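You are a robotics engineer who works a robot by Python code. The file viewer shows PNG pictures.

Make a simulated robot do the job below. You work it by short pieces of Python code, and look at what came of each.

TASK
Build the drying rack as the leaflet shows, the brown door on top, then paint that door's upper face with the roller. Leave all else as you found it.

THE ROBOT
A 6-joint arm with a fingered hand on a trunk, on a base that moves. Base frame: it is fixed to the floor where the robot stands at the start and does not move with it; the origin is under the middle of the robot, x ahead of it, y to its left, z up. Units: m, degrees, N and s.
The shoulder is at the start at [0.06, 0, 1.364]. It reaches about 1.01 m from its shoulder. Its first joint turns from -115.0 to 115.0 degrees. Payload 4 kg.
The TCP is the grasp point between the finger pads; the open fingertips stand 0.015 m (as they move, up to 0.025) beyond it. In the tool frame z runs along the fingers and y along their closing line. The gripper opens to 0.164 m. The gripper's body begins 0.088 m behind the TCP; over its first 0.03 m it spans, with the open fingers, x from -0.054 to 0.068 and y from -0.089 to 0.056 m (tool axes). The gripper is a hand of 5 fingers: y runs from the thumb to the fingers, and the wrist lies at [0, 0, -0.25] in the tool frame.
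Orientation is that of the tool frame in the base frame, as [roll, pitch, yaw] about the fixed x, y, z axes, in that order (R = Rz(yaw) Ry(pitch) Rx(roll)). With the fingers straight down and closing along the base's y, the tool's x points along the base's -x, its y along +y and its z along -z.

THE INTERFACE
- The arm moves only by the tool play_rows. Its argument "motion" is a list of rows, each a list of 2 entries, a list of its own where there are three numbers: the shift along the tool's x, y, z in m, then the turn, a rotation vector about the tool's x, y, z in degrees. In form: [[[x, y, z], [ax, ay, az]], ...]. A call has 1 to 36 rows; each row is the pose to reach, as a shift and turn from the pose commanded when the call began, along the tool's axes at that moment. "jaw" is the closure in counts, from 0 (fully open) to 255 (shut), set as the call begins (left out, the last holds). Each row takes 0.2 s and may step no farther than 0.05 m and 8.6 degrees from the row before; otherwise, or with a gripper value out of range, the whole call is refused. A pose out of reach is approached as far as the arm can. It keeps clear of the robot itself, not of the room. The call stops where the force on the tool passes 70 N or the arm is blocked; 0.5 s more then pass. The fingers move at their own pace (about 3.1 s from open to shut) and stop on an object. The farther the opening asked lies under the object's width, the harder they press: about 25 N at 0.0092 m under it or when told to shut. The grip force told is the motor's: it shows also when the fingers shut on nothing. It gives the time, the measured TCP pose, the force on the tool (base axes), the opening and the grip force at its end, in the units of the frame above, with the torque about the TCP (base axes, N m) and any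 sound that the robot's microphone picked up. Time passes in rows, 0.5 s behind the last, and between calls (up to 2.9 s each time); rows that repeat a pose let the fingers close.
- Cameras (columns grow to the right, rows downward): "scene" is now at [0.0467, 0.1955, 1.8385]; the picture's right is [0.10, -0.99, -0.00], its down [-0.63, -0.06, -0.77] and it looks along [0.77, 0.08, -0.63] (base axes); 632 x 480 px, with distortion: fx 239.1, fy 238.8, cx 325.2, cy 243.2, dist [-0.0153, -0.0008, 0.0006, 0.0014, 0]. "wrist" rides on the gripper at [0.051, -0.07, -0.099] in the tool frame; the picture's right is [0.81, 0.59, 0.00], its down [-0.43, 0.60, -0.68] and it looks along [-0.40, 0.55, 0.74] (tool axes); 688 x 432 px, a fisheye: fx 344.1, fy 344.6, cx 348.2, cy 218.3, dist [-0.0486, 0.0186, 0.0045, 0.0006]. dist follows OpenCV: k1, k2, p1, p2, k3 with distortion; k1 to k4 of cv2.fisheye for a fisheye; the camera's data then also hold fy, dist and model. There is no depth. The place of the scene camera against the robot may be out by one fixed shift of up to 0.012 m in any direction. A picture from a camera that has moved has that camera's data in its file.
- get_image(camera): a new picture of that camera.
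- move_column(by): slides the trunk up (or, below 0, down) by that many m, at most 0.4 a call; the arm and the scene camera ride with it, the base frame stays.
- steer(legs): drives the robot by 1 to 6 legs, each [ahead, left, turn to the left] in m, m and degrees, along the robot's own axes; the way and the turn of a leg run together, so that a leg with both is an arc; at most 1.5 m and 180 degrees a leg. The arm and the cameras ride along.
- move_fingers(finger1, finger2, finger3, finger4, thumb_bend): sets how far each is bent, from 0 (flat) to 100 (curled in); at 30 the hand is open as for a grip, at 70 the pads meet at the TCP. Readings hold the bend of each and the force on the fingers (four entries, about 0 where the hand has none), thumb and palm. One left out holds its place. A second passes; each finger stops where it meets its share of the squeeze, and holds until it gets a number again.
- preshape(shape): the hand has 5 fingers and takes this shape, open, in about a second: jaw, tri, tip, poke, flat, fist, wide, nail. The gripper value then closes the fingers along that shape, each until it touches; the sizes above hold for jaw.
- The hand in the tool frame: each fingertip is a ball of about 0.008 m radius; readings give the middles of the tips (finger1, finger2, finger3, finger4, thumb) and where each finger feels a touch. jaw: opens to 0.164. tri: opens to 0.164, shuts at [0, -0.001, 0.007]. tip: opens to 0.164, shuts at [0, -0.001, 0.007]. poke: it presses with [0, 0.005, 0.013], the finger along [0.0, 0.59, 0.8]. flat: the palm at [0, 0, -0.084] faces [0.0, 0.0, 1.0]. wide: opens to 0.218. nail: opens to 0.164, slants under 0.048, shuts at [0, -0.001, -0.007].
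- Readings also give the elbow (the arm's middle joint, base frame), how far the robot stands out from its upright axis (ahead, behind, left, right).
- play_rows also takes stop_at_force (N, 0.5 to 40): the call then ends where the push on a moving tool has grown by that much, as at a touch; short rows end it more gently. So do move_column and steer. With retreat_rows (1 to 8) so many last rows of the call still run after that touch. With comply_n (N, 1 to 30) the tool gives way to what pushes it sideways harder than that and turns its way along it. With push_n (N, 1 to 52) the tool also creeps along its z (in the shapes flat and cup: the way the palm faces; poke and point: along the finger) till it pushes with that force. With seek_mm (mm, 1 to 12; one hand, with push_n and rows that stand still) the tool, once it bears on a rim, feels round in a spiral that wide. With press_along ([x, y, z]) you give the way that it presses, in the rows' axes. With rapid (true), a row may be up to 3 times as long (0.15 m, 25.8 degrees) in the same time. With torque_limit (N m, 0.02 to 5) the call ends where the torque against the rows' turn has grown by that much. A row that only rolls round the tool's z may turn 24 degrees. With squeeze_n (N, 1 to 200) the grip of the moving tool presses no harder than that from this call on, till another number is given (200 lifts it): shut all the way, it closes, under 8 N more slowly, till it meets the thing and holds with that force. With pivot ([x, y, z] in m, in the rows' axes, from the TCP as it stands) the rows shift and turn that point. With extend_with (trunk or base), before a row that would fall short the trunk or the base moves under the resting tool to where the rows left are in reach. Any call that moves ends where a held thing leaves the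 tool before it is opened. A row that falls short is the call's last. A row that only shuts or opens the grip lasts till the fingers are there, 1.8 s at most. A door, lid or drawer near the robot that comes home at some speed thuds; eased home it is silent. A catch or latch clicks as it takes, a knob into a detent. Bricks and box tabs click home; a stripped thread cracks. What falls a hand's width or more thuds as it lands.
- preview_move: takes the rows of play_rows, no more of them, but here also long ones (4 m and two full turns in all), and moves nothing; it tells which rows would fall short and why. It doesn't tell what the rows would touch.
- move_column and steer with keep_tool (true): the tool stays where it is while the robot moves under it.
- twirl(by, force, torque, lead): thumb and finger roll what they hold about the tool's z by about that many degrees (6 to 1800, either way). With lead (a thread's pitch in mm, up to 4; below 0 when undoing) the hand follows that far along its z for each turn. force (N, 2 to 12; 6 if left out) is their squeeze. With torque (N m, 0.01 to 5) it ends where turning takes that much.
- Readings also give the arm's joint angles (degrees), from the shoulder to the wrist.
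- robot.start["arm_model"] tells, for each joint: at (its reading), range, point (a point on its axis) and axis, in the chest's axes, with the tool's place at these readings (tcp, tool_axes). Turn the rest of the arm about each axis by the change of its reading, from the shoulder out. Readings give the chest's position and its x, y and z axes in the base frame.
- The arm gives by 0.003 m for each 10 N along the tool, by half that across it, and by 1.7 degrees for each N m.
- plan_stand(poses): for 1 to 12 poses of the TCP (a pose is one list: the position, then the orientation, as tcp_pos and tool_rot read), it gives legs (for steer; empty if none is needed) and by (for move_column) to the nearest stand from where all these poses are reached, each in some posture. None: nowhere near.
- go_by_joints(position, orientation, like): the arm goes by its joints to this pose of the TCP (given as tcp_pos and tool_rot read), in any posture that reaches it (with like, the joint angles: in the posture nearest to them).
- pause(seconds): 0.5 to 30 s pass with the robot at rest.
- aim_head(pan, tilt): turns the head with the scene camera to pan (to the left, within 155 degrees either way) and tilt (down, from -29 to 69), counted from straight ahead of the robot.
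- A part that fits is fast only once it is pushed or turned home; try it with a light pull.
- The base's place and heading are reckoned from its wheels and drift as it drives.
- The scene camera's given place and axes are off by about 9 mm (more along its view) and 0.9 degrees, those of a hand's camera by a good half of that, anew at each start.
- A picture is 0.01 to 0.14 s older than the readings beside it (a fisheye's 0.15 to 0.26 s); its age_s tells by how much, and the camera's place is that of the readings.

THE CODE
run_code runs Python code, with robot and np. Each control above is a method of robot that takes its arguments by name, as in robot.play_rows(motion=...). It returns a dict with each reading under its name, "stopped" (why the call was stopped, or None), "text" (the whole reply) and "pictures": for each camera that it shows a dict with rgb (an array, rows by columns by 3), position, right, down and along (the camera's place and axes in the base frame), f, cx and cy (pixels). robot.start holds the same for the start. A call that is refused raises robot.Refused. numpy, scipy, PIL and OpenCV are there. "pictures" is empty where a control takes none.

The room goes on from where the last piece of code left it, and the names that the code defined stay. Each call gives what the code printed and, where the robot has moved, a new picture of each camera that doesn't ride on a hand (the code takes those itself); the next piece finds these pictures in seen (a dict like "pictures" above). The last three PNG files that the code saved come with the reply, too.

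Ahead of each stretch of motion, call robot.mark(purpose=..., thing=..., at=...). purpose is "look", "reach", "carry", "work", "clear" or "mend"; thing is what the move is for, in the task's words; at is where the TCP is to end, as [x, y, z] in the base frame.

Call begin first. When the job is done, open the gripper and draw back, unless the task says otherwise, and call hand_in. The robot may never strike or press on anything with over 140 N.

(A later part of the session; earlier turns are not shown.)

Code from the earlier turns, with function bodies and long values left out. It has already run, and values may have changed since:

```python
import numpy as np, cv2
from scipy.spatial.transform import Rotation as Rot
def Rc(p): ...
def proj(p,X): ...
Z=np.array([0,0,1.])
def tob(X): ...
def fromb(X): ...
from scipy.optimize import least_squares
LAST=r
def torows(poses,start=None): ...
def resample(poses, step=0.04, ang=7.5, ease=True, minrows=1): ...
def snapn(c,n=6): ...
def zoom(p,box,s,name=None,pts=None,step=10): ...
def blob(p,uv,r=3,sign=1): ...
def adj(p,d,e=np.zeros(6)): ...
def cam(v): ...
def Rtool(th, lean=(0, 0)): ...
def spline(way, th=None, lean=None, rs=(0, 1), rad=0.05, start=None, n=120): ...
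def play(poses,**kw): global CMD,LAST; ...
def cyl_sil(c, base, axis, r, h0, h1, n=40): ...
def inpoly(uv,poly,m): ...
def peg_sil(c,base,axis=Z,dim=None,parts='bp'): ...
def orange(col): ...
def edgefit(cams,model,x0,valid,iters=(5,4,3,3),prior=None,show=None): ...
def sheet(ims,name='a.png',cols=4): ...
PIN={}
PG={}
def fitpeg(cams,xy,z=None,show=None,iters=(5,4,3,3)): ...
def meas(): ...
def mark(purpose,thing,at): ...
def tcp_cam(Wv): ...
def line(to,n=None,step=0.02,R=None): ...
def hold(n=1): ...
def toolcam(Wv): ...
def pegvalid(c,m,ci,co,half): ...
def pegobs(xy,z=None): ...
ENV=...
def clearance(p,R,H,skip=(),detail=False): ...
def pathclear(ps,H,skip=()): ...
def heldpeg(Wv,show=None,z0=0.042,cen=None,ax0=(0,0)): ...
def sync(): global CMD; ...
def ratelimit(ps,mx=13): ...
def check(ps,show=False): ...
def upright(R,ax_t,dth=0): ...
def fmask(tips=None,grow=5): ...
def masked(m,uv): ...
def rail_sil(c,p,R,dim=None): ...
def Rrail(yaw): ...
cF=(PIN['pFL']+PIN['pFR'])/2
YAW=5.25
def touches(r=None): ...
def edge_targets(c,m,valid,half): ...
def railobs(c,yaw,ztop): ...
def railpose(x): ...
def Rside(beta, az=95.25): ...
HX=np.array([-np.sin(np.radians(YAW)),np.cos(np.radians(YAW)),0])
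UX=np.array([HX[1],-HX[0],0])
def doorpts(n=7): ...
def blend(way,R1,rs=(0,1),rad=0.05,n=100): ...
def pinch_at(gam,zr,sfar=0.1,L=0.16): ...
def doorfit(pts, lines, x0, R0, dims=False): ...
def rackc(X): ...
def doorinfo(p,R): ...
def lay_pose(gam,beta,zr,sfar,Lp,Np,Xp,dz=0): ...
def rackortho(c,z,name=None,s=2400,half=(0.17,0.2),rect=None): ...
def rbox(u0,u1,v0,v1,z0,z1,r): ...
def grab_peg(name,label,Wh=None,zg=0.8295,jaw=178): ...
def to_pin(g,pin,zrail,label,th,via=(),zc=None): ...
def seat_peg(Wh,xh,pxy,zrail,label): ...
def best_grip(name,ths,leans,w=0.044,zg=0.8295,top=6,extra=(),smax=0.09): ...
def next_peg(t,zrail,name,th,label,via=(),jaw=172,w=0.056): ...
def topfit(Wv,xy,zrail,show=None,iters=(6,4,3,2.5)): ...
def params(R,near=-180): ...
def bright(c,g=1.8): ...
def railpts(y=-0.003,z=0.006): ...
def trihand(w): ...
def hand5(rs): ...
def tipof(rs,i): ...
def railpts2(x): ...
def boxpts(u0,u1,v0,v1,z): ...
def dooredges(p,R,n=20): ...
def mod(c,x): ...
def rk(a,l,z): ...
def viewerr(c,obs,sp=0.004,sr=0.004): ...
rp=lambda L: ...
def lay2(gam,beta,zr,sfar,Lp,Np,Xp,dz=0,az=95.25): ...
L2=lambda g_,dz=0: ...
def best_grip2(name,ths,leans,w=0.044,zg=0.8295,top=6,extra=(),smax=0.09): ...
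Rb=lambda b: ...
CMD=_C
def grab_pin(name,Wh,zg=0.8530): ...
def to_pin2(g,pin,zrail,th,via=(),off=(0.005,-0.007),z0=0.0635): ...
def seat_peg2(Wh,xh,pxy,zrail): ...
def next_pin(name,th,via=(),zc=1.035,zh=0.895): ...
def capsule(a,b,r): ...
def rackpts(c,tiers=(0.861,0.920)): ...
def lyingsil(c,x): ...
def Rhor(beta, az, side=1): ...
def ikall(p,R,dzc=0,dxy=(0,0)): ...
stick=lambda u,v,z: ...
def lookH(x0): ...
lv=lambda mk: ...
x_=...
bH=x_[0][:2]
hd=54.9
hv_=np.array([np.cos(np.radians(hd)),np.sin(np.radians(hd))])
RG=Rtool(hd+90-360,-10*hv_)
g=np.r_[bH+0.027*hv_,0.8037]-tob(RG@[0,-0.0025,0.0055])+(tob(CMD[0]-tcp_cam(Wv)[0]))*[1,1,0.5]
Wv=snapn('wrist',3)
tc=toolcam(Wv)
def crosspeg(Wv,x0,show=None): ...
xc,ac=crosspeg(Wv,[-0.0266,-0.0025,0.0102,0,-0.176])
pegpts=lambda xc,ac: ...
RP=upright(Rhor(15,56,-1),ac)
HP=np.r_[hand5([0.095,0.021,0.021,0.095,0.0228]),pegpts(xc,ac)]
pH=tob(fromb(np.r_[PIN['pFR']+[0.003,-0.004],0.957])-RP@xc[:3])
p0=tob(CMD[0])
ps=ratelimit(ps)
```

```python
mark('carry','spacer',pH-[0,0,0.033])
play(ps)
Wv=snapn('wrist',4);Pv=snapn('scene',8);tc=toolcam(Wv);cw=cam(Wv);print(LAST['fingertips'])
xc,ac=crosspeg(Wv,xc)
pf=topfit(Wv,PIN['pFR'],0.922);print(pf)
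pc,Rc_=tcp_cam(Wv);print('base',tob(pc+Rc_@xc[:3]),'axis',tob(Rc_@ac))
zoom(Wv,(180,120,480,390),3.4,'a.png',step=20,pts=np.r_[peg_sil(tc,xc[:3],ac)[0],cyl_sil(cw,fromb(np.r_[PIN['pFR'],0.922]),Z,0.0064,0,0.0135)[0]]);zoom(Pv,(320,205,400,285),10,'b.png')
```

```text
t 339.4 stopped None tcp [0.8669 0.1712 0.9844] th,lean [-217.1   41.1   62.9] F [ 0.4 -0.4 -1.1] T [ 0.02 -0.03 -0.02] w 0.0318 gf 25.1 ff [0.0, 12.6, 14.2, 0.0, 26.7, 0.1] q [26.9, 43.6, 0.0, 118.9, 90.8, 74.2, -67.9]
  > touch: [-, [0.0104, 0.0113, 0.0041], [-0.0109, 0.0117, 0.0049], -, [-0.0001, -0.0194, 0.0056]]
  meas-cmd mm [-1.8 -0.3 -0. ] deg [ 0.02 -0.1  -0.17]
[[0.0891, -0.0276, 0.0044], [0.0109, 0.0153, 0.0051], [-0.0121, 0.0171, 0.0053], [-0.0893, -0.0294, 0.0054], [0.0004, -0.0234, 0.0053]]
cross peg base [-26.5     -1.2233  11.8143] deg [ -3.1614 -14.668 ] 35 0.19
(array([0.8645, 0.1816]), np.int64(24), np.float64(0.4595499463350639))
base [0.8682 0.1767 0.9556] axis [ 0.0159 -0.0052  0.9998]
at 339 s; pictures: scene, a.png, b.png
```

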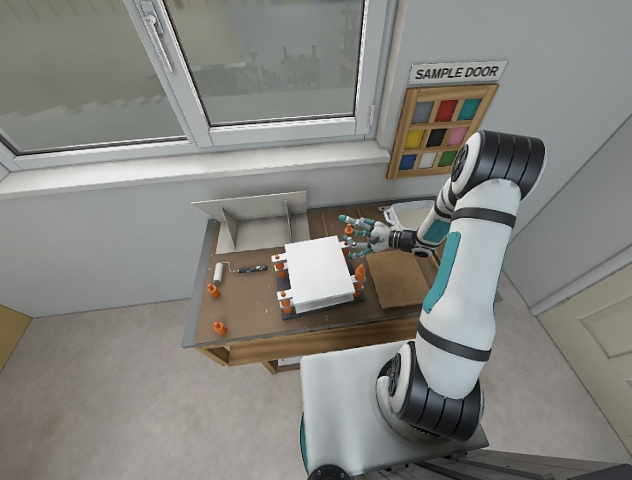

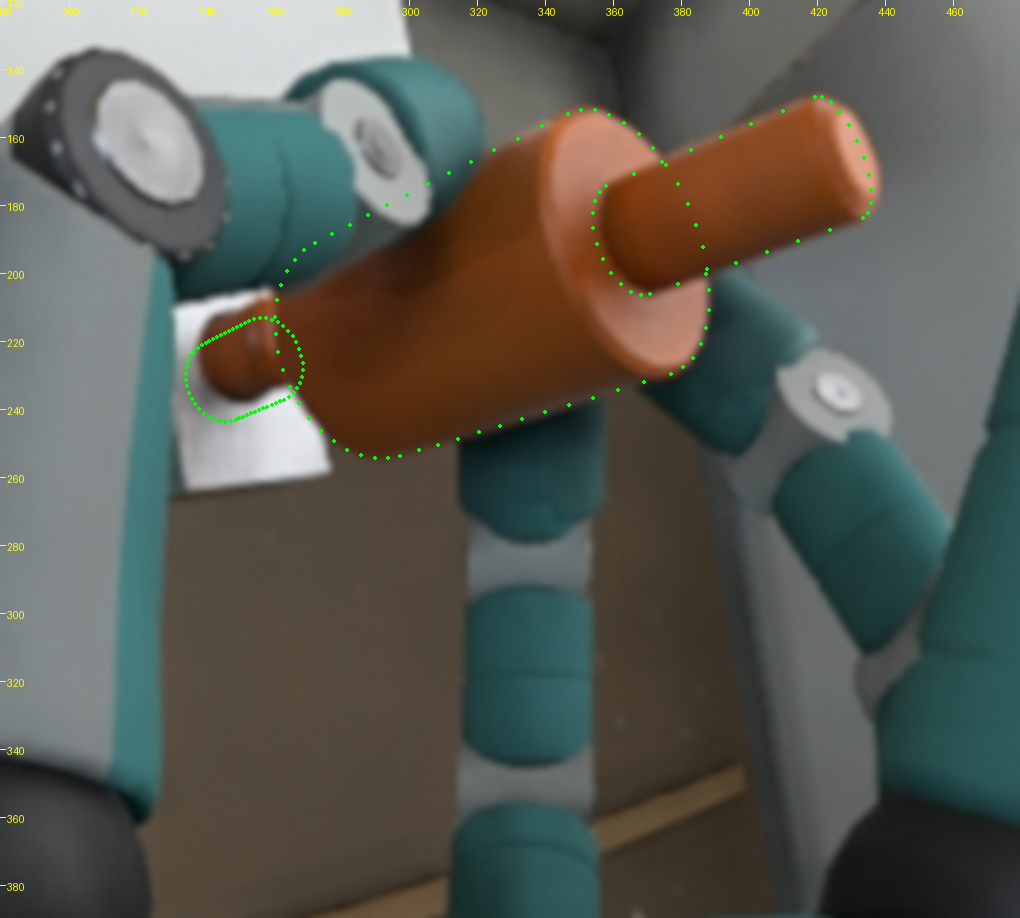

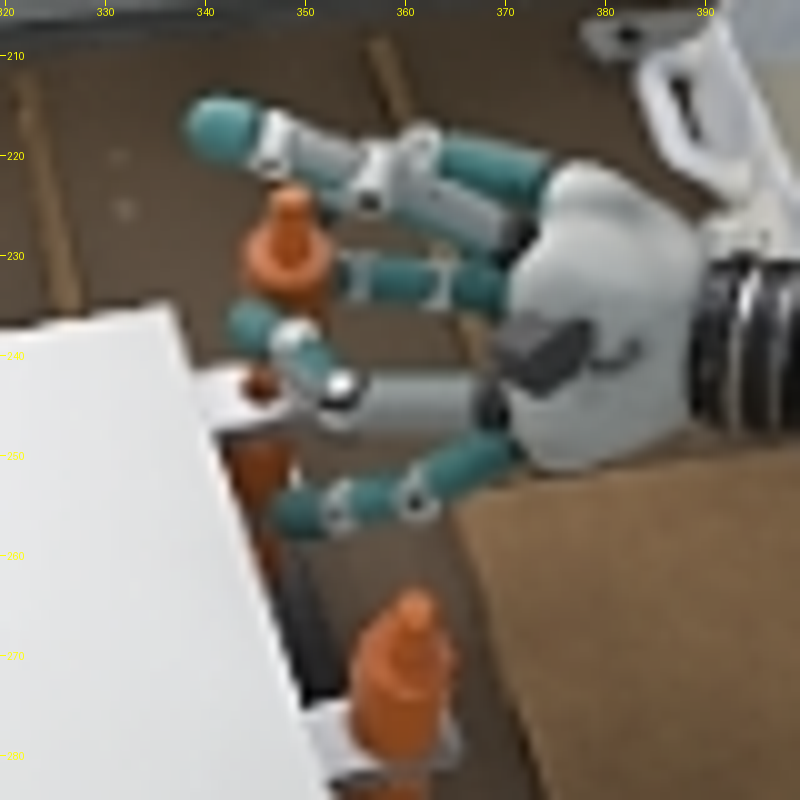

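```python
mk=fmask(grow=1);cw0,cp0=cam(Wv),cam(Pv)
def axf(x): return np.array([1,x[3],x[4]])/np.linalg.norm([1,x[3],x[4]])
pinv=lambda c,m,ci,co,h:(orange(ci)>0.09)&(orange(co)<0.06)&~((co[:,1]-co[:,0])>12)
def parts(x):
    cw=adj(cw0,np.zeros(6),x[5:11]);cp=adj(cp0,np.zeros(6),x[11:17])
    Rt=Rc(cw)@Rc(tc).T;pt=cw['position']-Rt@tc['position'];b=pt+Rt@x[:3];a=Rt@axf(x)
    P=fromb(np.r_[PIN['pFR']+x[17:19],0.920]);Rr=Rrail(YAW);pr=P+fromb(HX)*0.13
    def pm(c):
        a_=cyl_sil(c,P,Z,0.0072,0,0.0135);b_=cyl_sil(c,P,Z,0.0064,0,0.0135);k=(a_[2]==0)[:,None];return np.where(k,a_[0],b_[0]),np.where(k,a_[1],b_[1]),a_[2]
    inwin=lambda uv:(uv[:,0]>234)&(uv[:,0]<280)&(uv[:,1]>209)&(uv[:,1]<270)
    ms=[(cw,peg_sil(cw,b,a),lambda c,m,ci,co,h:pegvalid(c,m,ci,co,h)&~masked(mk,m[0]),0.5),
        (cw,pm(cw),lambda c,m,ci,co,h:pinv(c,m,ci,co,h)&inwin(m[0]),0.5),
        (cw,rail_sil(cw,pr,Rr),lambda c,m,ci,co,h:inwin(m[0])&(m[2]<2)&(ci.mean(1)>co.mean(1)+30)&(orange(co)<0.2),0.3),
        (cp,peg_sil(cp,b,a),pegvalid,0.4),(cp,peg_sil(cp,fromb(np.r_[PIN['pNR'],0.920])),pegvalid,0.5)]
    return cw,cp,b,a,P,pr,Rr,ms
x=np.r_[xc,np.zeros(14)]
bp=np.array(blob(cp0,(345.3,242.7),2,-1));print(bp)
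for half in (8,6,4,3,2.5):
    cw,cp,b,a,P,pr,Rr,ms=parts(x);tg=[edge_targets(c,m,v,half if c['model']=='fisheye' else 2) for c,m,v,s in ms]
    def f(x):
        cw,cp,b,a,P,pr,Rr,ms=parts(x)
        res=[(((m[0]-t[0])*t[1]).sum(1))[t[2]]/s/2 for (c,m,v,s),t in zip(ms,tg)]
        res+=[(proj(cw,pr+Rr[:,0]*0.1502*np.sign((P-pr)@Rr[:,0])+fromb(UX)*sg*0.0141)[0]-uv)/0.7 for sg,uv in ((-1,(234,264.2)),(1,(276.8,257.8)))]
        res+=[(proj(cp,P+[0,0,0.005])[0]-bp)/0.4,x[5:8]/0.0025,x[8:11]/0.003,x[11:14]/0.002,x[14:17]/0.003,x[17:19]/0.001,[(x[1]+0.027*x[3]+0.003)/0.0007,x[3]/0.05]]
        return np.concatenate(res)
    s=least_squares(f,x,loss='soft_l1',x_scale=1e-3,max_nfev=15);x=s.x
cw,cp,b,a,P,pr,Rr,ms=parts(x)
print('held',x[:3]*1000,np.degrees(x[3:5]),'werr',tob(x[5:8])*1000,np.degrees(tob(x[8:11])),'herr',tob(x[11:14])*1000,np.degrees(tob(x[14:17])),'pin d',x[17:19]*1000,[int(t[2].sum()) for t in tg],s.cost)
print('base',tob(b),'axis',tob(a),'pin',tob(P),'shift',tob(P-b)*1000)
J=s.jac;Cv=np.linalg.inv(J.T@J);g_=lambda x:tob(parts(x)[4]-parts(x)[2]);G=np.array([(g_(x+1e-6*np.eye(19)[i])-g_(x))/1e-6 for i in range(19)]).T;print('sigma',np.sqrt(np.diag(G@Cv@G.T))*1000)
sheet([zoom(Wv,(215,180,315,280),6,None,pts=np.concatenate([m[0][t[2]] for (c,m,v,s_),t in zip(ms,tg) if c['model']=='fisheye'])),zoom(Pv,(330,215,370,255),15,None,pts=np.concatenate([m[0][t[2]] for (c,m,v,s_),t in zip(ms,tg) if c['model']!='fisheye']+[proj(cp,P+[0,0,0.005])]))],'a.png',cols=2)
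```

```text
[345.8143 243.4428]
held [-26.6077  -1.532   11.4111] [ -1.8331 -13.333 ] werr [-3.4355 -3.424  -2.2798] [-0.0643  0.0564 -0.0311] herr [-2.3008 -0.6989 -0.2735] [ 0.0002  0.1056 -0.0573] pin d [-0.3708  0.3322] [39, 36, 10, 26, 51] 18.44827084488356
base [0.8642 0.1729 0.9532] axis [0.0505 0.0062 0.9987] pin [0.8656 0.1803 0.92  ] shift [  1.427    7.434  -33.2441]
sigma [0.8143 0.316  1.1209]
at 339 s; pictures: a.png
```

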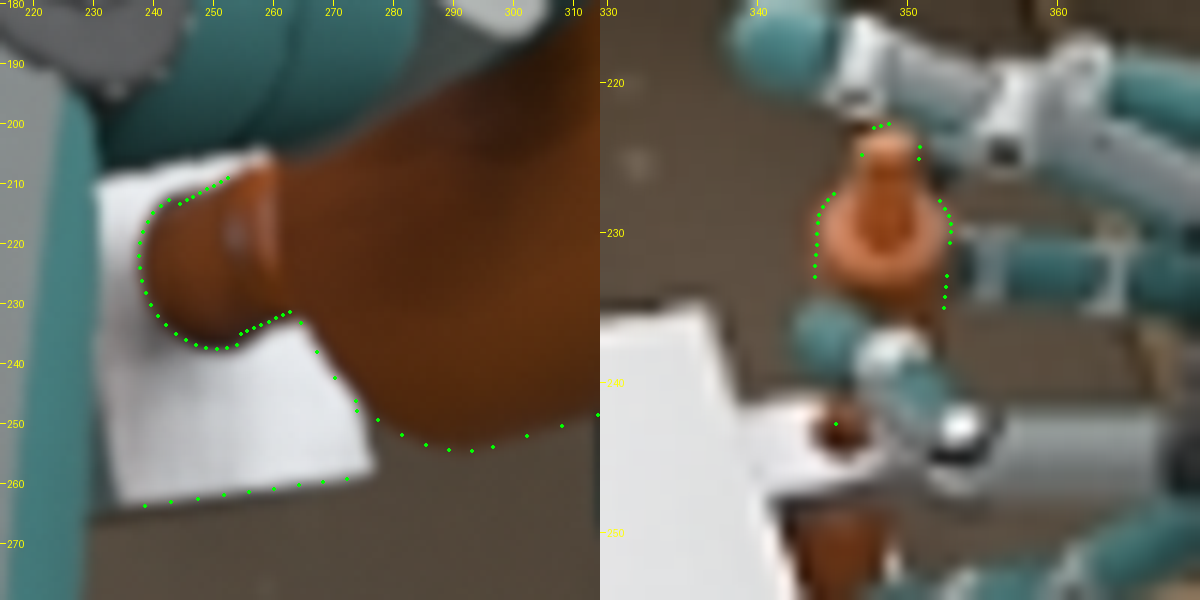

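```python
Rm=Rot.from_rotvec(fromb([0,-0.024,0])).as_matrix();Rn=Rm@CMD[1];bc=CMD[0]+CMD[1]@x[:3];sh=tob(P-b)
pz=lambda dz,bc=bc,Rn=Rn,xb=x[:3].copy(),sh=sh:bc+fromb(sh+[0,0,dz])-Rn@xb
ps=[(pz(0.028)-fromb([0,0.002,0]),Rn)]+[(pz(dz),Rn) for dz in (0.023,0.019,0.016,0.013,0.010,0.007,0.004,0.002,0.0)]
assert check(ps)<1;pathclear(ps,HP[:-3]);mark('work','spacer',tob(pz(0)))
r=play(ps,stop_at_force=9)
print('above',tob(meas()[0]-pz(0))*1000)
Wv=snapn('wrist',3);zoom(Wv,(180,120,480,390),3.4,'a.png',step=20)
```

```text
rows 10 ik err 0.0 q min [ 26.  44.   0. 117.  91.  74. -73.] max [ 27.  49.   0. 119.  93.  75. -68.] max step 2.0
clearance 9 [('t2FR', 0.0051, 2), ('railF2', 0.006, 2), ('door2', 0.0107, 4), ('railF1', 0.0117, 3)]
t 341.4 stopped stopped in row 7: the force on the tool changed by as much as was asked; the commanded pose now lies on the row's line, as far along as the tool got tcp [0.8701 0.1785 0.967 ] th,lean [-216.4   41.7   63.3] F [-0.7  0.8  4.1] T [ 0.04  0.01 -0.01] w 0.0318 gf 24.9 ff [0.1, 13.1, 14.1, 0.0, 27.6, 0.0] q [25.9, 46.7, 0.0, 118.0, 92.8, 74.6, -71.3]
  > touch: [-, [0.0118, 0.0101, 0.0038], [-0.0104, 0.0106, 0.0048], -, [0.0006, -0.02, 0.0052]]
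  > stopped in row 7: the force on the tool changed by as much as was asked; the commanded pose now lies on the row's line, as far along as the tool got
above [ 0.6174 -0.504  15.8199]
at 341 s; pictures: scene, a.png
```

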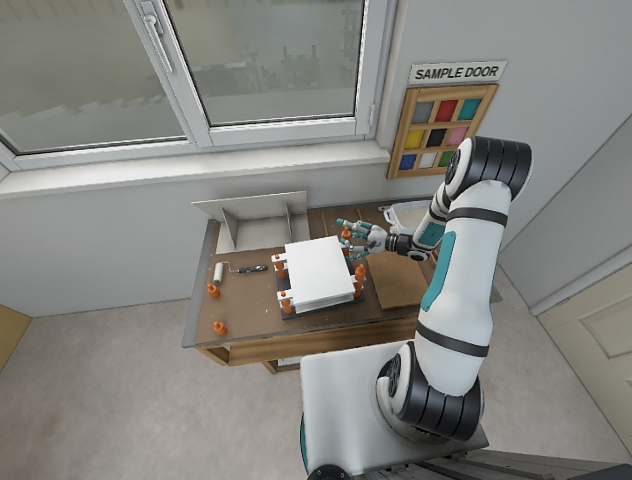

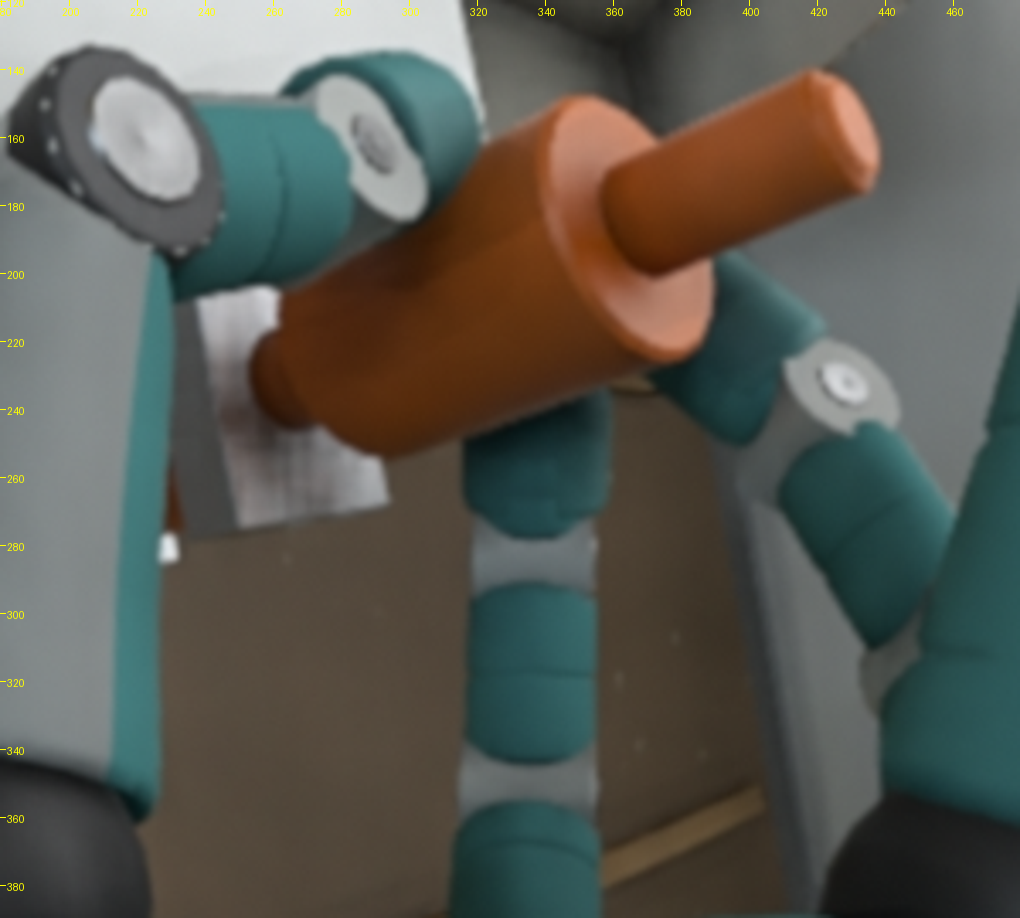

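```python
sync();CMD=(CMD[0],Rn)
Wv=snapn('wrist',6);Pv=snapn('scene',8);tc=toolcam(Wv);cw0,cp0=cam(Wv),cam(Pv);mk=fmask(grow=0)
print(LAST['fingertips']);xc2,ac2=crosspeg(Wv,x[:5])
def fitcross(xinit,corners,win,zgap=None,usehead=0.6):
    def parts(x):
        cw=adj(cw0,np.zeros(6),x[5:11]);cp=adj(cp0,np.zeros(6),x[11:17])
        Rt=Rc(cw)@Rc(tc).T;pt=cw['position']-Rt@tc['position'];b=pt+Rt@x[:3];a=Rt@axf(x)
        P=fromb(np.r_[PIN['pFR']+x[17:19],0.920]);Rr=Rrail(YAW);pr=P+fromb(HX)*0.13+fromb(np.r_[x[19:21],0])
        def pm(c):
            a_=cyl_sil(c,P,Z,0.0072,0,0.0135);b_=cyl_sil(c,P,Z,0.0064,0,0.0135);k=(a_[2]==0)[:,None];return np.where(k,a_[0],b_[0]),np.where(k,a_[1],b_[1]),a_[2]
        inwin=lambda uv:(uv[:,0]>win[0])&(uv[:,0]<win[1])&(uv[:,1]>win[2])&(uv[:,1]<win[3])
        dm=np.array([0.015+0.0007,0.045,0.006+0.0007,0.073])
        ms=[(cw,peg_sil(cw,b,a),lambda c,m,ci,co,h:pegvalid(c,m,ci,co,h)&(~masked(mk,m[0])|(co.mean(1)>90)),0.5),
            (cw,pm(cw),lambda c,m,ci,co,h:pinv(c,m,ci,co,h)&inwin(m[0])&~inpoly(m[0],peg_sil(cw,b,a)[0][:peg_sil(cw,b,a)[2]],1.5),0.5),
            (cw,rail_sil(cw,pr,Rr),lambda c,m,ci,co,h:inwin(m[0])&(m[2]<2)&(ci.mean(1)>co.mean(1)+25)&(orange(co)<0.2),0.3)]
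        return cw,cp,b,a,P,pr,Rr,ms
    x=xinit.copy()
    for half in (6,5,4,3,2.5):
        cw,cp,b,a,P,pr,Rr,ms=parts(x);tg=[edge_targets(c,m,v,half) for c,m,v,s in ms]
        def f(x):
            cw,cp,b,a,P,pr,Rr,ms=parts(x)
            res=[(((m[0]-t[0])*t[1]).sum(1))[t[2]]/s/2 for (c,m,v,s),t in zip(ms,tg)]
            res+=[(proj(cw,pr-fromb(HX)*0.1502+fromb(UX)*sg*0.0141)[0]-uv)/0.7 for sg,uv in corners]
            res+=[x[5:8]/0.004,x[8:11]/0.003,x[11:14]/0.002,x[14:17]/0.003,x[17:19]/0.001,x[19:21]/0.0005,[(x[1]+0.027*x[3]+0.0038)/0.0007,x[3]/0.08]]
            if zgap is not None: res.append([(b[2]-P[2]-zgap)/0.0004])
            return np.concatenate(res)
        s=least_squares(f,x,loss='soft_l1',x_scale=1e-3,max_nfev=15);x=s.x
    cw,cp,b,a,P,pr,Rr,ms=parts(x)
    print('held',x[:3]*1000,np.degrees(x[3:5]),'werr',tob(x[5:8])*1000,[int(t[2].sum()) for t in tg],round(s.cost,1),'axis',tob(a),'shift',tob(P-b)*1000)
    zoom(Wv,(220,130,450,290),4.5,'a.png',pts=np.concatenate([m[0][t[2]] for (c,m,v,s_),t in zip(ms,tg)]))
    return x,tob(P-b),tob(a)
xi=np.r_[xc2,x[5:19],0,0];cn=((-1,(248.8,274.2)),(1,(293.7,267.2)))
r1=fitcross(xi,cn,(236,298,208,280));r2=fitcross(xi,cn,(236,298,208,280),zgap=0.0142)
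```

```text
sync [-0.5  0.7 -0.6]
[[0.0891, -0.0276, 0.0044], [0.0123, 0.0154, 0.0051], [-0.0109, 0.0158, 0.0052], [-0.0893, -0.0294, 0.0054], [0.0004, -0.0234, 0.0053]]
cross peg base [-25.6519  -1.2772  10.9564] deg [ -3.8624 -11.9652] 33 0.18
held [-25.4549  -1.8152  10.4191] [ -3.1156 -11.401 ] werr [-3.1839 -2.4539 -3.2808] [40, 19, 13] 6.7 axis [0.0263 0.0443 0.9987] shift [ -1.5051  -0.7252 -16.3257]
held [-25.5922  -1.7515  10.5564] [ -3.0453 -11.2943] werr [-1.8979 -1.9829 -5.1834] [39, 19, 13] 7.0 axis [0.0278 0.0453 0.9986] shift [ -2.9694  -1.2609 -14.2872]
at 341 s; pictures: scene, a.png
```

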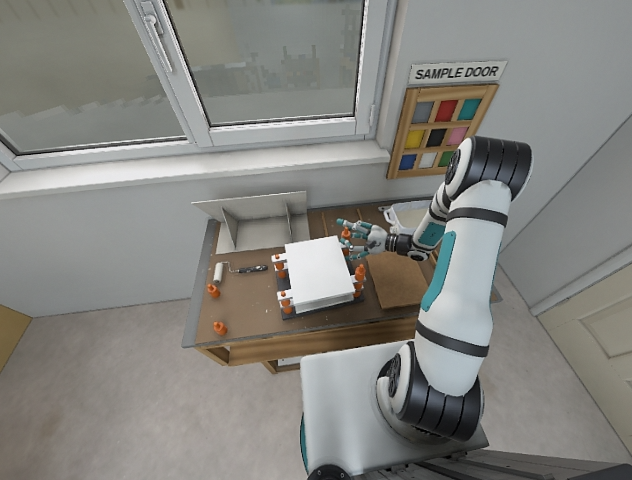

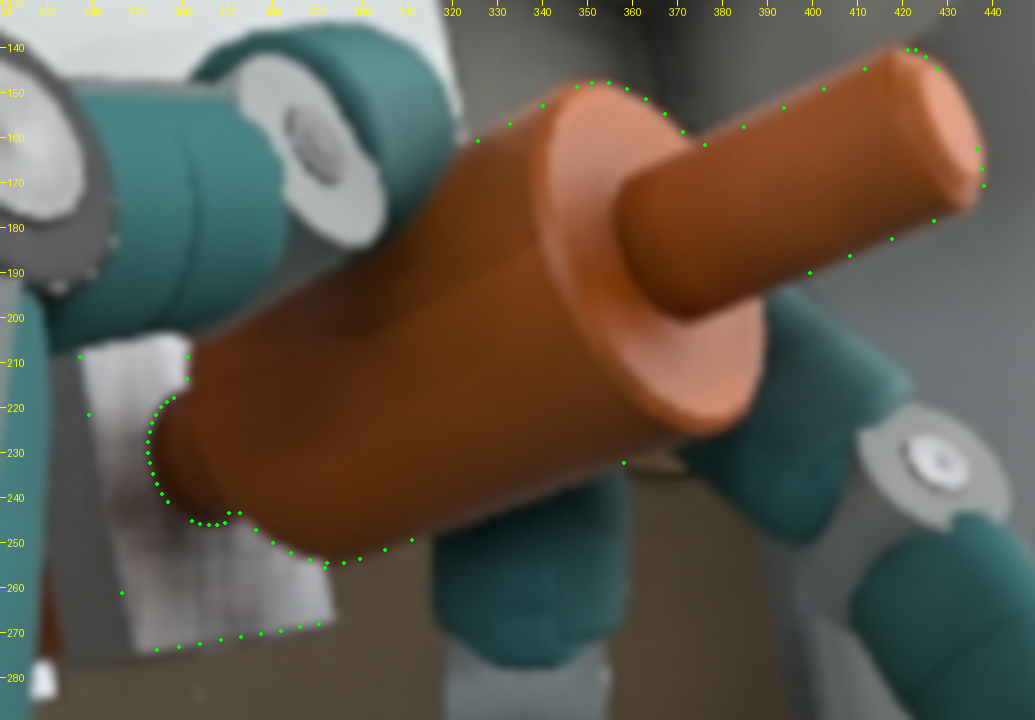

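```python
x2,sh,a_=r2;sh=sh+[0.0003,0.0001,0]
av=fromb(a_);k=np.cross(av,Z);Rm=Rot.from_rotvec(k*0.85).as_matrix()
pm_,Rm_=meas();Rn=Rm@CMD[1];bc=CMD[0]+CMD[1]@x2[:3]+[0,0,0.0012]
pz=lambda dz,bc=bc,Rn=Rn,xb=x2[:3].copy(),sh=sh:bc+fromb(sh+[0,0,dz])-Rn@xb
ps=[(CMD[0]+[0,0,0.003],CMD[1])]+[(pz(dz),Rn) for dz in (0.0175,0.016,0.013,0.010,0.007,0.004,0.002,0.0005)]
assert check(ps)<1;pathclear(ps,HP[:-3]);mark('work','spacer',tob(pz(0)))
r=play(ps,stop_at_force=9)
print('above',tob(meas()[0]-pz(0))*1000)
Wv=snapn('wrist',3);zoom(Wv,(180,120,480,390),3.4,'a.png',step=20)
```

```text
rows 9 ik err 0.0 q min [ 26.  46.   0. 116.  93.  74. -74.] max [ 27.  51.   0. 118.  93.  77. -71.] max step 3.0
clearance 8 [('t2FR', 0.0041, 2), ('railF2', 0.0082, 2), ('railF1', 0.013, 3), ('door1', 0.0131, 3)]
t 344.1 stopped None tcp [0.8658 0.1767 0.9543] th,lean [-216.    42.8   65.5] F [ 0.8 -0.3  2.3] T [-0.02 -0.05 -0.01] w 0.0319 gf 24.8 ff [0.1, 12.0, 15.5, 0.1, 27.3, 0.0] q [26.6, 50.3, 0.0, 116.8, 93.4, 77.3, -74.1]
  > touch: [-, [0.0102, 0.011, 0.0034], [-0.0119, 0.0112, 0.0051], -, [-0.0003, -0.0196, 0.0064]]
  meas-cmd mm [-0.4 -0.2  0.7] deg [-0.22 -0.04  0.09]
above [-0.4052 -0.2479  1.1583]
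at 344 s; pictures: scene, a.png
```

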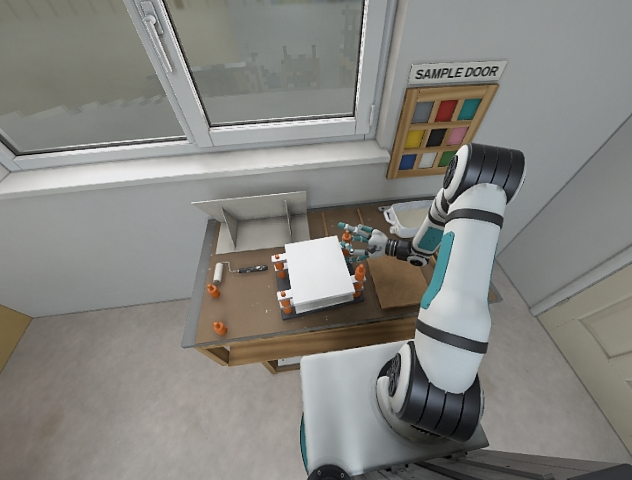

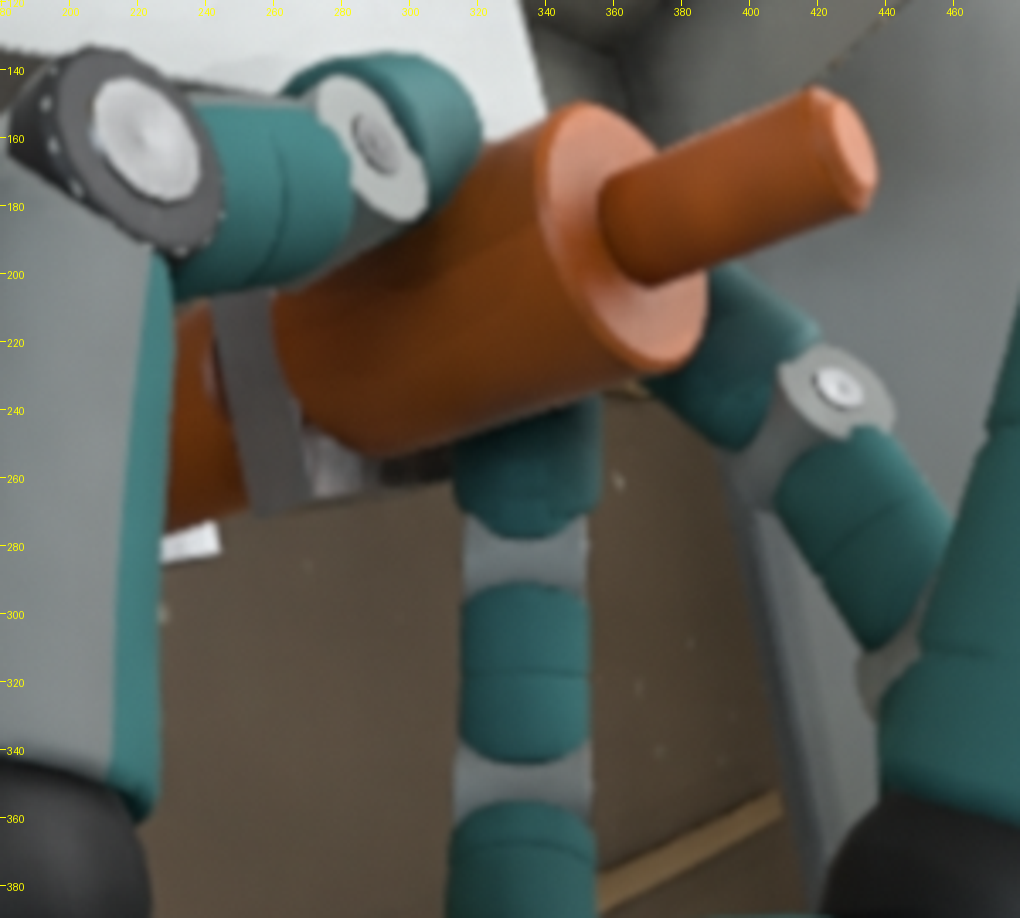

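```python
ENV['t3FR']=pegobs(PIN['pFR'],0.920)
p0=tob(CMD[0]);R_=CMD[1];hz=tob(R_[:,2]);hz[2]=0;hz/=np.linalg.norm(hz)
d=blend([p0-0.045*hz+[0,0,0.004],p0-0.055*hz+[0,0,0.115],[0.80,0.42,1.07],np.r_[PG['D']-[0,0.02],0.98],np.r_[PG['D'],0.895]],Rtool(-180),rs=(0.06,0.42),rad=0.05,n=200)
ps=ratelimit(resample(d,step=0.045));e_=check(ps);Ho=hand5([0.1187,0.033,0.033,0.1187,0.032])
for p,R in ps: print(tob(p).round(3),clearance(p,R,Ho,(),True)[:2])
```

```text
rows 24 ik err 0.0 q min [-50.  11.   0.  58.  -0.  46. -74.] max [ 32.  63.   0. 122.  93.  78.  50.] max step 11.0
[0.853 0.157 0.958] [('t3FR', 0.0115, 1), ('railF2', 0.0134, 2)]
[0.841 0.138 0.99 ] [('t3FR', 0.0313, 2), ('t3NR', 0.0406, 4)]
[0.839 0.135 1.019] [('t3FR', 0.0452, 2), ('railN2', 0.053, 3)]
[0.837 0.137 1.042] [('t3FR', 0.0522, 2), ('railN2', 0.064, 3)]
[0.835 0.148 1.059] [('t3FR', 0.0562, 2), ('t3NR', 0.0672, 3)]
[0.832 0.166 1.067] [('t3FR', 0.0552, 2), ('t3NR', 0.065, 3)]
[0.829 0.185 1.069] [('t3FR', 0.0533, 2), ('t3NR', 0.0636, 3)]
[0.827 0.204 1.069] [('t3FR', 0.0542, 2), ('t3NR', 0.0596, 3)]
[0.825 0.223 1.069] [('t3NR', 0.0581, 3), ('t3FR', 0.0589, 2)]
[0.822 0.243 1.069] [('t3NR', 0.0606, 3), ('t3FR', 0.0684, 2)]
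[0.819 0.265 1.069] [('t3NR', 0.0679, 3), ('t3FR', 0.0825, 2)]
[0.816 0.29  1.069] [('t3NR', 0.0807, 3), ('t3FR', 0.1021, 2)]
[0.812 0.324 1.07 ] [('t3NR', 0.1016, 3), ('t3FR', 0.1161, 3)]
[0.806 0.368 1.07 ] [('door2', 0.12, 1), ('t3NR', 0.1231, 3)]
[0.802 0.412 1.067] [('door2', 0.1171, 2), ('t2FL', 0.1183, 1)]
[0.801 0.455 1.057] [('t2FL', 0.1089, 2), ('door2', 0.1112, 2)]
[0.801 0.497 1.043] [('t2FL', 0.1005, 2), ('railF2', 0.11, 2)]
[0.802 0.538 1.028] [('door2', 0.0985, 3), ('t2FL', 0.1082, 2)]
[0.803 0.58  1.014] [('door2', 0.1027, 3), ('t2FL', 0.1094, 3)]
[0.803 0.622 0.999] [('railF2', 0.1114, 3), ('t2FL', 0.1152, 3)]
[0.804 0.661 0.979] [('D', 0.1074, 1), ('railF2', 0.1202, 3)]
[0.804 0.685 0.942] [('D', 0.0712, 1), ('roller', 0.1109, 1)]
[0.804 0.693 0.91 ] [('D', 0.0425, 1), ('roller', 0.0794, 1)]
[0.804 0.696 0.895] [('D', 0.0306, 4), ('roller', 0.0648, 1)]
at 344 s; pictures: none, as the robot has not moved
```

```python
mark('clear','spacer',p0-0.05*hz+[0,0,0.05])
play(hold(1),jaw=182);assert LAST['grip_width']>0.042
ps=[((CMD[0]*0.6+ps[0][0]*0.4),CMD[1])]+ps
play(ps[:4])
mark('reach','spacer',np.r_[PG['D'],0.853])
play(ps[4:],jaw=196)
Wh=snapn('wrist',3);Pv=snapn('scene',6);W35=Wh;P17=Pv;print(fitpeg([cam(Wh)],PG['D'],z=0.7885,iters=(8,6,4,3)),tob(tcp_cam(Wh)[0]))
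zoom(Wh,(0,0,688,432),1.5,'b.png',step=20);zoom(Pv,(255,195,475,335),4.8,'a.png')
```

```text
t 345.6 stopped None tcp [0.8664 0.1769 0.9544] th,lean [-216.    42.9   65.6] F [-0.9 -0.9 -0.2] T [-0.   -0.02  0.04] w 0.0462 gf 0.1 ff [0.1, 0.0, 0.1, 0.0, 0.0, 0.0] q [26.6, 50.3, 0.0, 116.8, 93.4, 77.3, -74.0]
  > mean force: [-0.34, -0.81, 0.8]
  meas-cmd mm [ 0.2 -0.1  0.8] deg [-0.09 -0.05  0.08]
t 346.9 stopped None tcp [0.8389 0.1357 1.0183] th,lean [-210.1   34.5   59. ] F [-0.3 -0.6  0. ] T [-0.    0.01 -0.02] w 0.0467 gf 0.1 ff [0.0, 0.0, 0.0, 0.1, 0.1, 0.0] q [31.8, 34.4, 0.0, 121.3, 79.2, 71.1, -64.7]
  meas-cmd mm [ 0.3  1.  -0.7] deg [-0.17 -0.03 -0.11]
t 352.2 stopped None tcp [0.8043 0.6967 0.8958] th,lean [-180.1    0.1   -0.1] F [ 0.6 -0.9  0.1] T [0.04 0.04 0.  ] w 0.0379 gf 0.1 ff [0.0, 0.0, 0.1, 0.0, 0.0, 0.0] q [-50.1, 61.8, 0.0, 60.0, -0.1, 58.1, 49.8]
  meas-cmd mm [0.1 0.4 0.8] deg [-0.1  -0.1  -0.06]
(array([0.8045, 0.699 ]), np.int64(67), np.float64(0.17)) [0.8041 0.6958 0.8948]
at 352 s; pictures: scene, b.png, a.png
```

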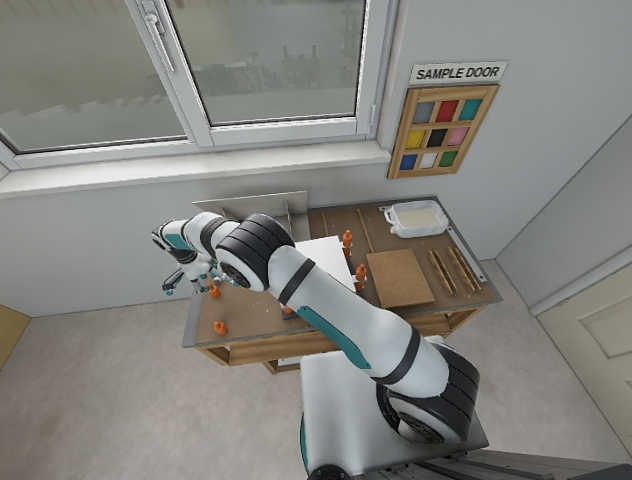

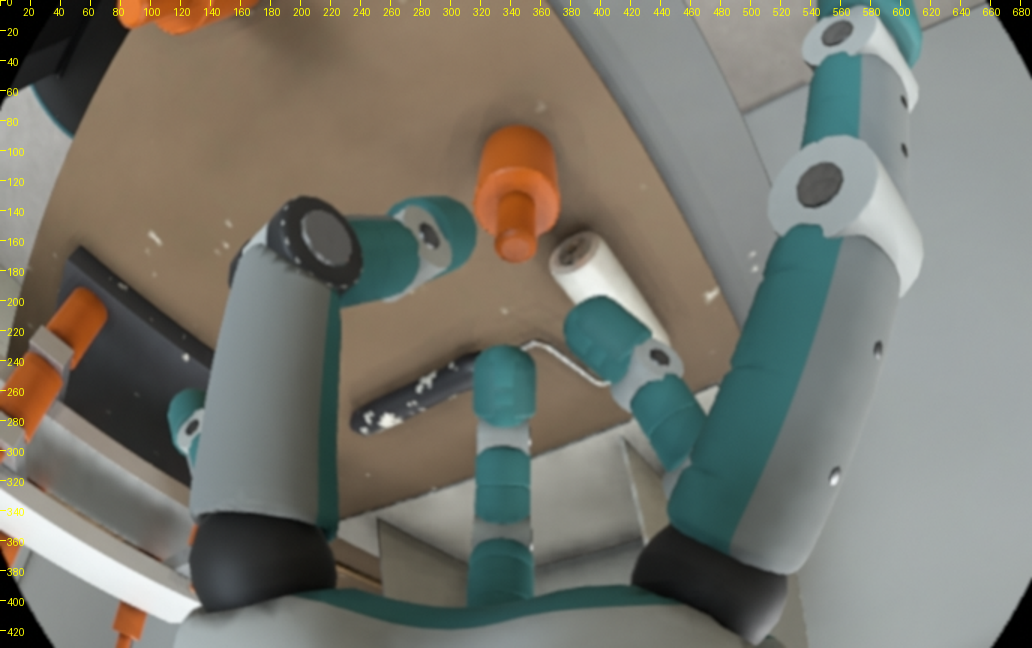

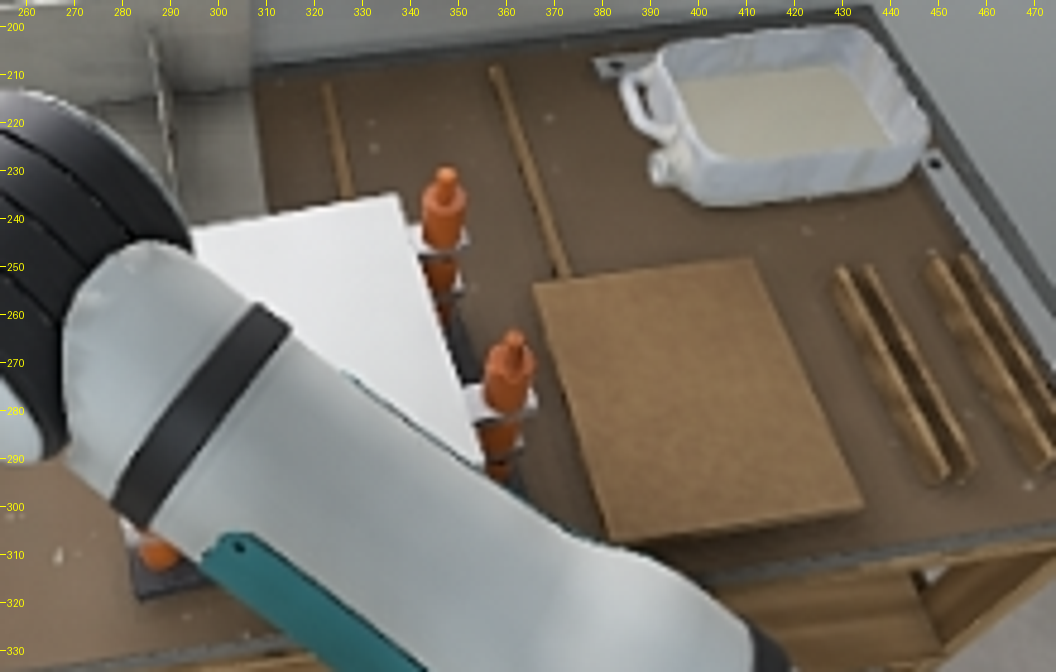

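```python
g=grab_pin('D',Wh)
assert 0.008<LAST['grip_width']<0.015
Wh,xh,pf=to_pin2(g,PIN['pFL'],0.920,-180,z0=0.0635)
```

```text
peg [0.8045 0.699 ] 67 0.17
rows 4 ik err 0.0 q min [-50.  62.   0.  57.   0.  56.  49.] max [-50.  67.   0.  60.   0.  58.  49.] max step 2.0
t 353.4 stopped None tcp [0.8042 0.6987 0.8528] th,lean [-180.1    0.1   -0.1] F [ 0.3 -0.3 -0.6] T [ 0.02 -0.02  0.01] w 0.0379 gf 0.1 ff [0.1, 0.0, 0.0, 0.0, 0.0, 0.1] q [-50.1, 66.7, 0.0, 57.4, -0.1, 55.9, 49.8]
  meas-cmd mm [-1.3 -0.8 -0.2] deg [-0.1  -0.1  -0.06]
t 355.3 stopped None tcp [0.8042 0.6987 0.853 ] th,lean [-180.1    0.1   -0.1] F [ 1.   0.5 -0.5] T [-0.01  0.03 -0.02] w 0.0097 gf 25.0 ff [0.0, 15.2, 14.1, 0.0, 23.4, 0.1] q [-50.1, 66.6, 0.0, 57.4, -0.1, 55.8, 49.8]
  > mean force: [0.11, 0.05, 0.27]
  > touch: [-, [0.0059, 0.0075, 0.0061], [-0.0027, 0.0059, 0.0063], -, [0.0004, -0.005, 0.0046]]
  meas-cmd mm [-1.3 -0.8  0. ] deg [-0.1  -0.1  -0.06]
[[0.1039, -0.0345, -0.0023], [0.0081, 0.0107, 0.006], [-0.0065, 0.0091, 0.0061], [-0.104, -0.0336, -0.0032], [-0.0003, -0.01, 0.0053]]
rows 13 ik err 0.0 q min [-50.  29.   0.  57.   0.  54.  28.] max [-28.  67.   0.  96.   0.  68.  49.] max step 7.0
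clearance 10 [('t2FL', 0.0284, 9), ('door2', 0.0325, 9), ('railF2', 0.0423, 9), ('onpFL', 0.0873, 9)]
t 358.3 stopped None tcp [0.8471 0.4291 1.0302] th,lean [-180.1    0.1   -0. ] F [ 0.4 -1.1 -1.4] T [ 0.02 -0.01 -0.02] w 0.0096 gf 25.4 ff [0.0, 15.2, 13.9, 0.0, 22.2, 0.0] q [-28.5, 29.2, 0.0, 96.3, 0.0, 54.4, 28.1]
  > touch: [-, [0.0057, 0.0074, 0.0058], [-0.002, 0.0063, 0.006], -, [0.0008, -0.0049, 0.0054]]
  meas-cmd mm [-0.2 -0.9  0.7] deg [-0.   -0.1  -0.06]
held base [ 3.5065  0.3067 63.1404] tilt deg [0.1585 0.6898] centre at tips [3.6646 0.9946] by tips [ 0. -1.] dr 0.72 50 0.12
(array([0.8427, 0.436 ]), np.int64(52), np.float64(0.40761419072287547)) [0.8482 0.4287 1.0282]
at 358 s; pictures: scene, a.png
```

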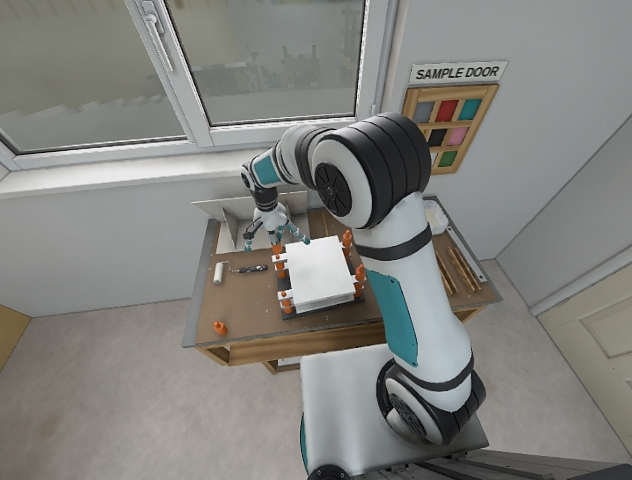

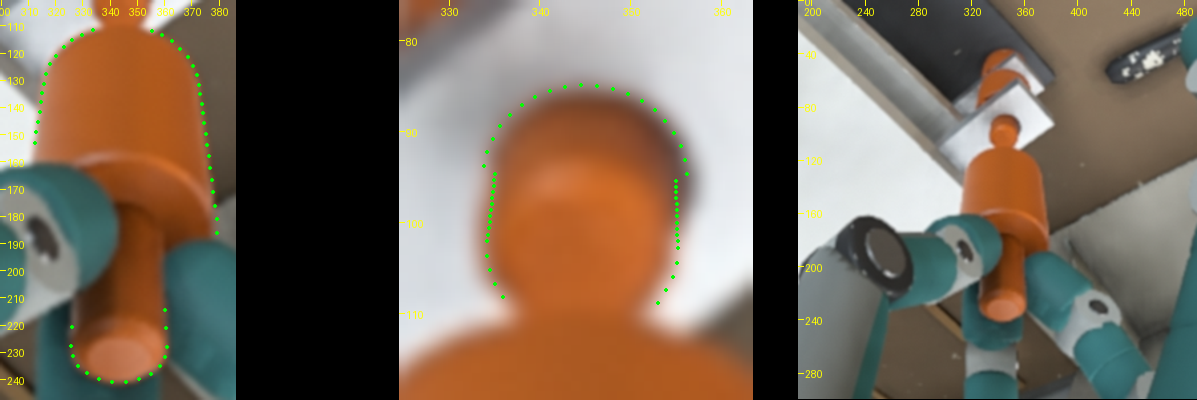

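```python
def seat_peg2(Wh,xh,pxy,zrail):
    zseat=zrail+xh[2]+0.004
    pc,Rc_=tcp_cam(Wh);d=pxy-tob(pc+Rc_@xh[:3])[:2];t=tob(CMD[0])[:2]+d;print('shift',d*1000,'zseat',zseat)
    assert np.linalg.norm(d)<0.015
    mark('work','spacer',np.r_[t,zseat]);R_=CMD[1]
    ps=resample(spline([np.r_[t,zseat+0.03],np.r_[t,zseat+0.018]]),step=0.012)+[(fromb(np.r_[t,zseat+dz]),R_) for dz in (0.014,0.010,0.006,0.003,0.0005)]
    assert check(ps)<1;r=play(ps,stop_at_force=12)
    if r['stopped']: sync();globals()['CMD']=(CMD[0],R_)
    print('above seat mm',round((meas()[0][2]-zseat)*1000,1))
    return t,meas()[0][2]-zseat
def let_go(xh):
    mark('clear','spacer',tob(CMD[0])+[0,0,0.04]);play(hold(1),jaw=196)
    Wv=snapn('wrist',3);x=heldpeg(Wv,None,z0=xh[2]+0.001,cen=xh[:2]);pc,Rc_=tcp_cam(Wv);print('base',tob(pc+Rc_@x[:3]));zoom(Wv,(190,0,490,300),2.2,'a.png',step=20)
t,e=seat_peg2(Wh,xh,pf[0]+[-0.0003,-0.0004],0.920)
if e<0.005: let_go(xh)
```

```text
shift [-6.0167  3.4393] zseat 0.9871403817373838
rows 9 ik err 0.0 q min [-29.  30.   0.  96.   0.  49.  28.] max [-28.  33.   0.  98.   0.  54.  28.] max step 1.0
t 360.6 stopped stopped in row 8: the force on the tool changed by as much as was asked; the commanded pose now lies on the row's line, as far along as the tool got tcp [0.8415 0.4332 1.002 ] th,lean [-180.1    0.1   -0.1] F [ 0.7  0.5 -0.6] T [ 0.04 -0.    0.  ] w 0.0108 gf 24.7 ff [0.1, 17.0, 14.5, 0.0, 22.4, 0.0] q [-29.1, 31.1, 0.0, 97.8, 0.0, 51.0, 28.9]
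  > touch: [-, [0.0064, 0.0067, 0.0059], [-0.0022, 0.0061, 0.0057], -, [0.0009, -0.0062, 0.0047]]
  > stopped in row 8: the force on the tool changed by as much as was asked; the commanded pose now lies on the row's line, as far along as the tool got
sync [-0.1  0.1 -0. ]
above seat mm 14.9
at 361 s; pictures: scene
```

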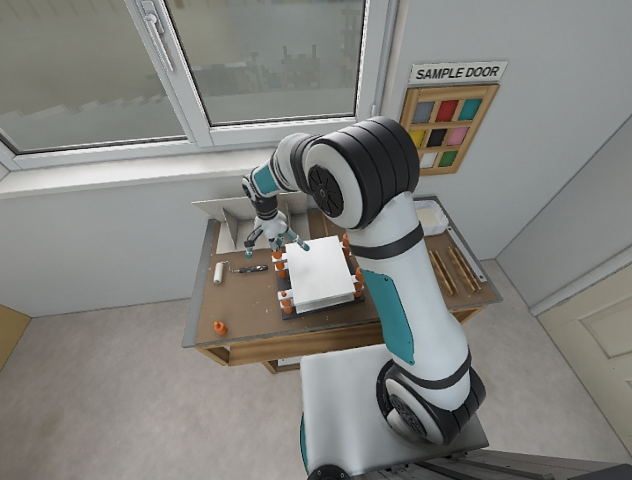

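```python
Wv=snapn('wrist',6);Pv=snapn('scene',8);cw=cam(Wv);tc=toolcam(Wv);SH=[None]
xh2=heldpeg(Wv,SH,z0=0.0633,cen=np.array([0.003,0.0]))
pc,Rc_=tcp_cam(Wv);print('base',tob(pc+Rc_@xh2[:3]),'tcp',tob(pc),tob(CMD[0]))
zoom(Wv,(280,50,420,190),7,'a.png',pts=np.r_[rail_sil(cw,fromb(np.r_[cF,0.9225]),Rrail(YAW))[0],peg_sil(tc,xh2[:3],np.array([xh2[3],xh2[4],-1]))[0]])
```

```text
held base [ 4.4324  0.1657 62.2198] tilt deg [-0.3362  0.0307] centre at tips [4.1026 0.1958] by tips [3. 0.] dr 0.71 56 0.13
base [0.8427 0.4369 0.9391] tcp [0.8426 0.4326 1.0014] [0.8414 0.4333 1.002 ]
at 361 s; pictures: a.png
```

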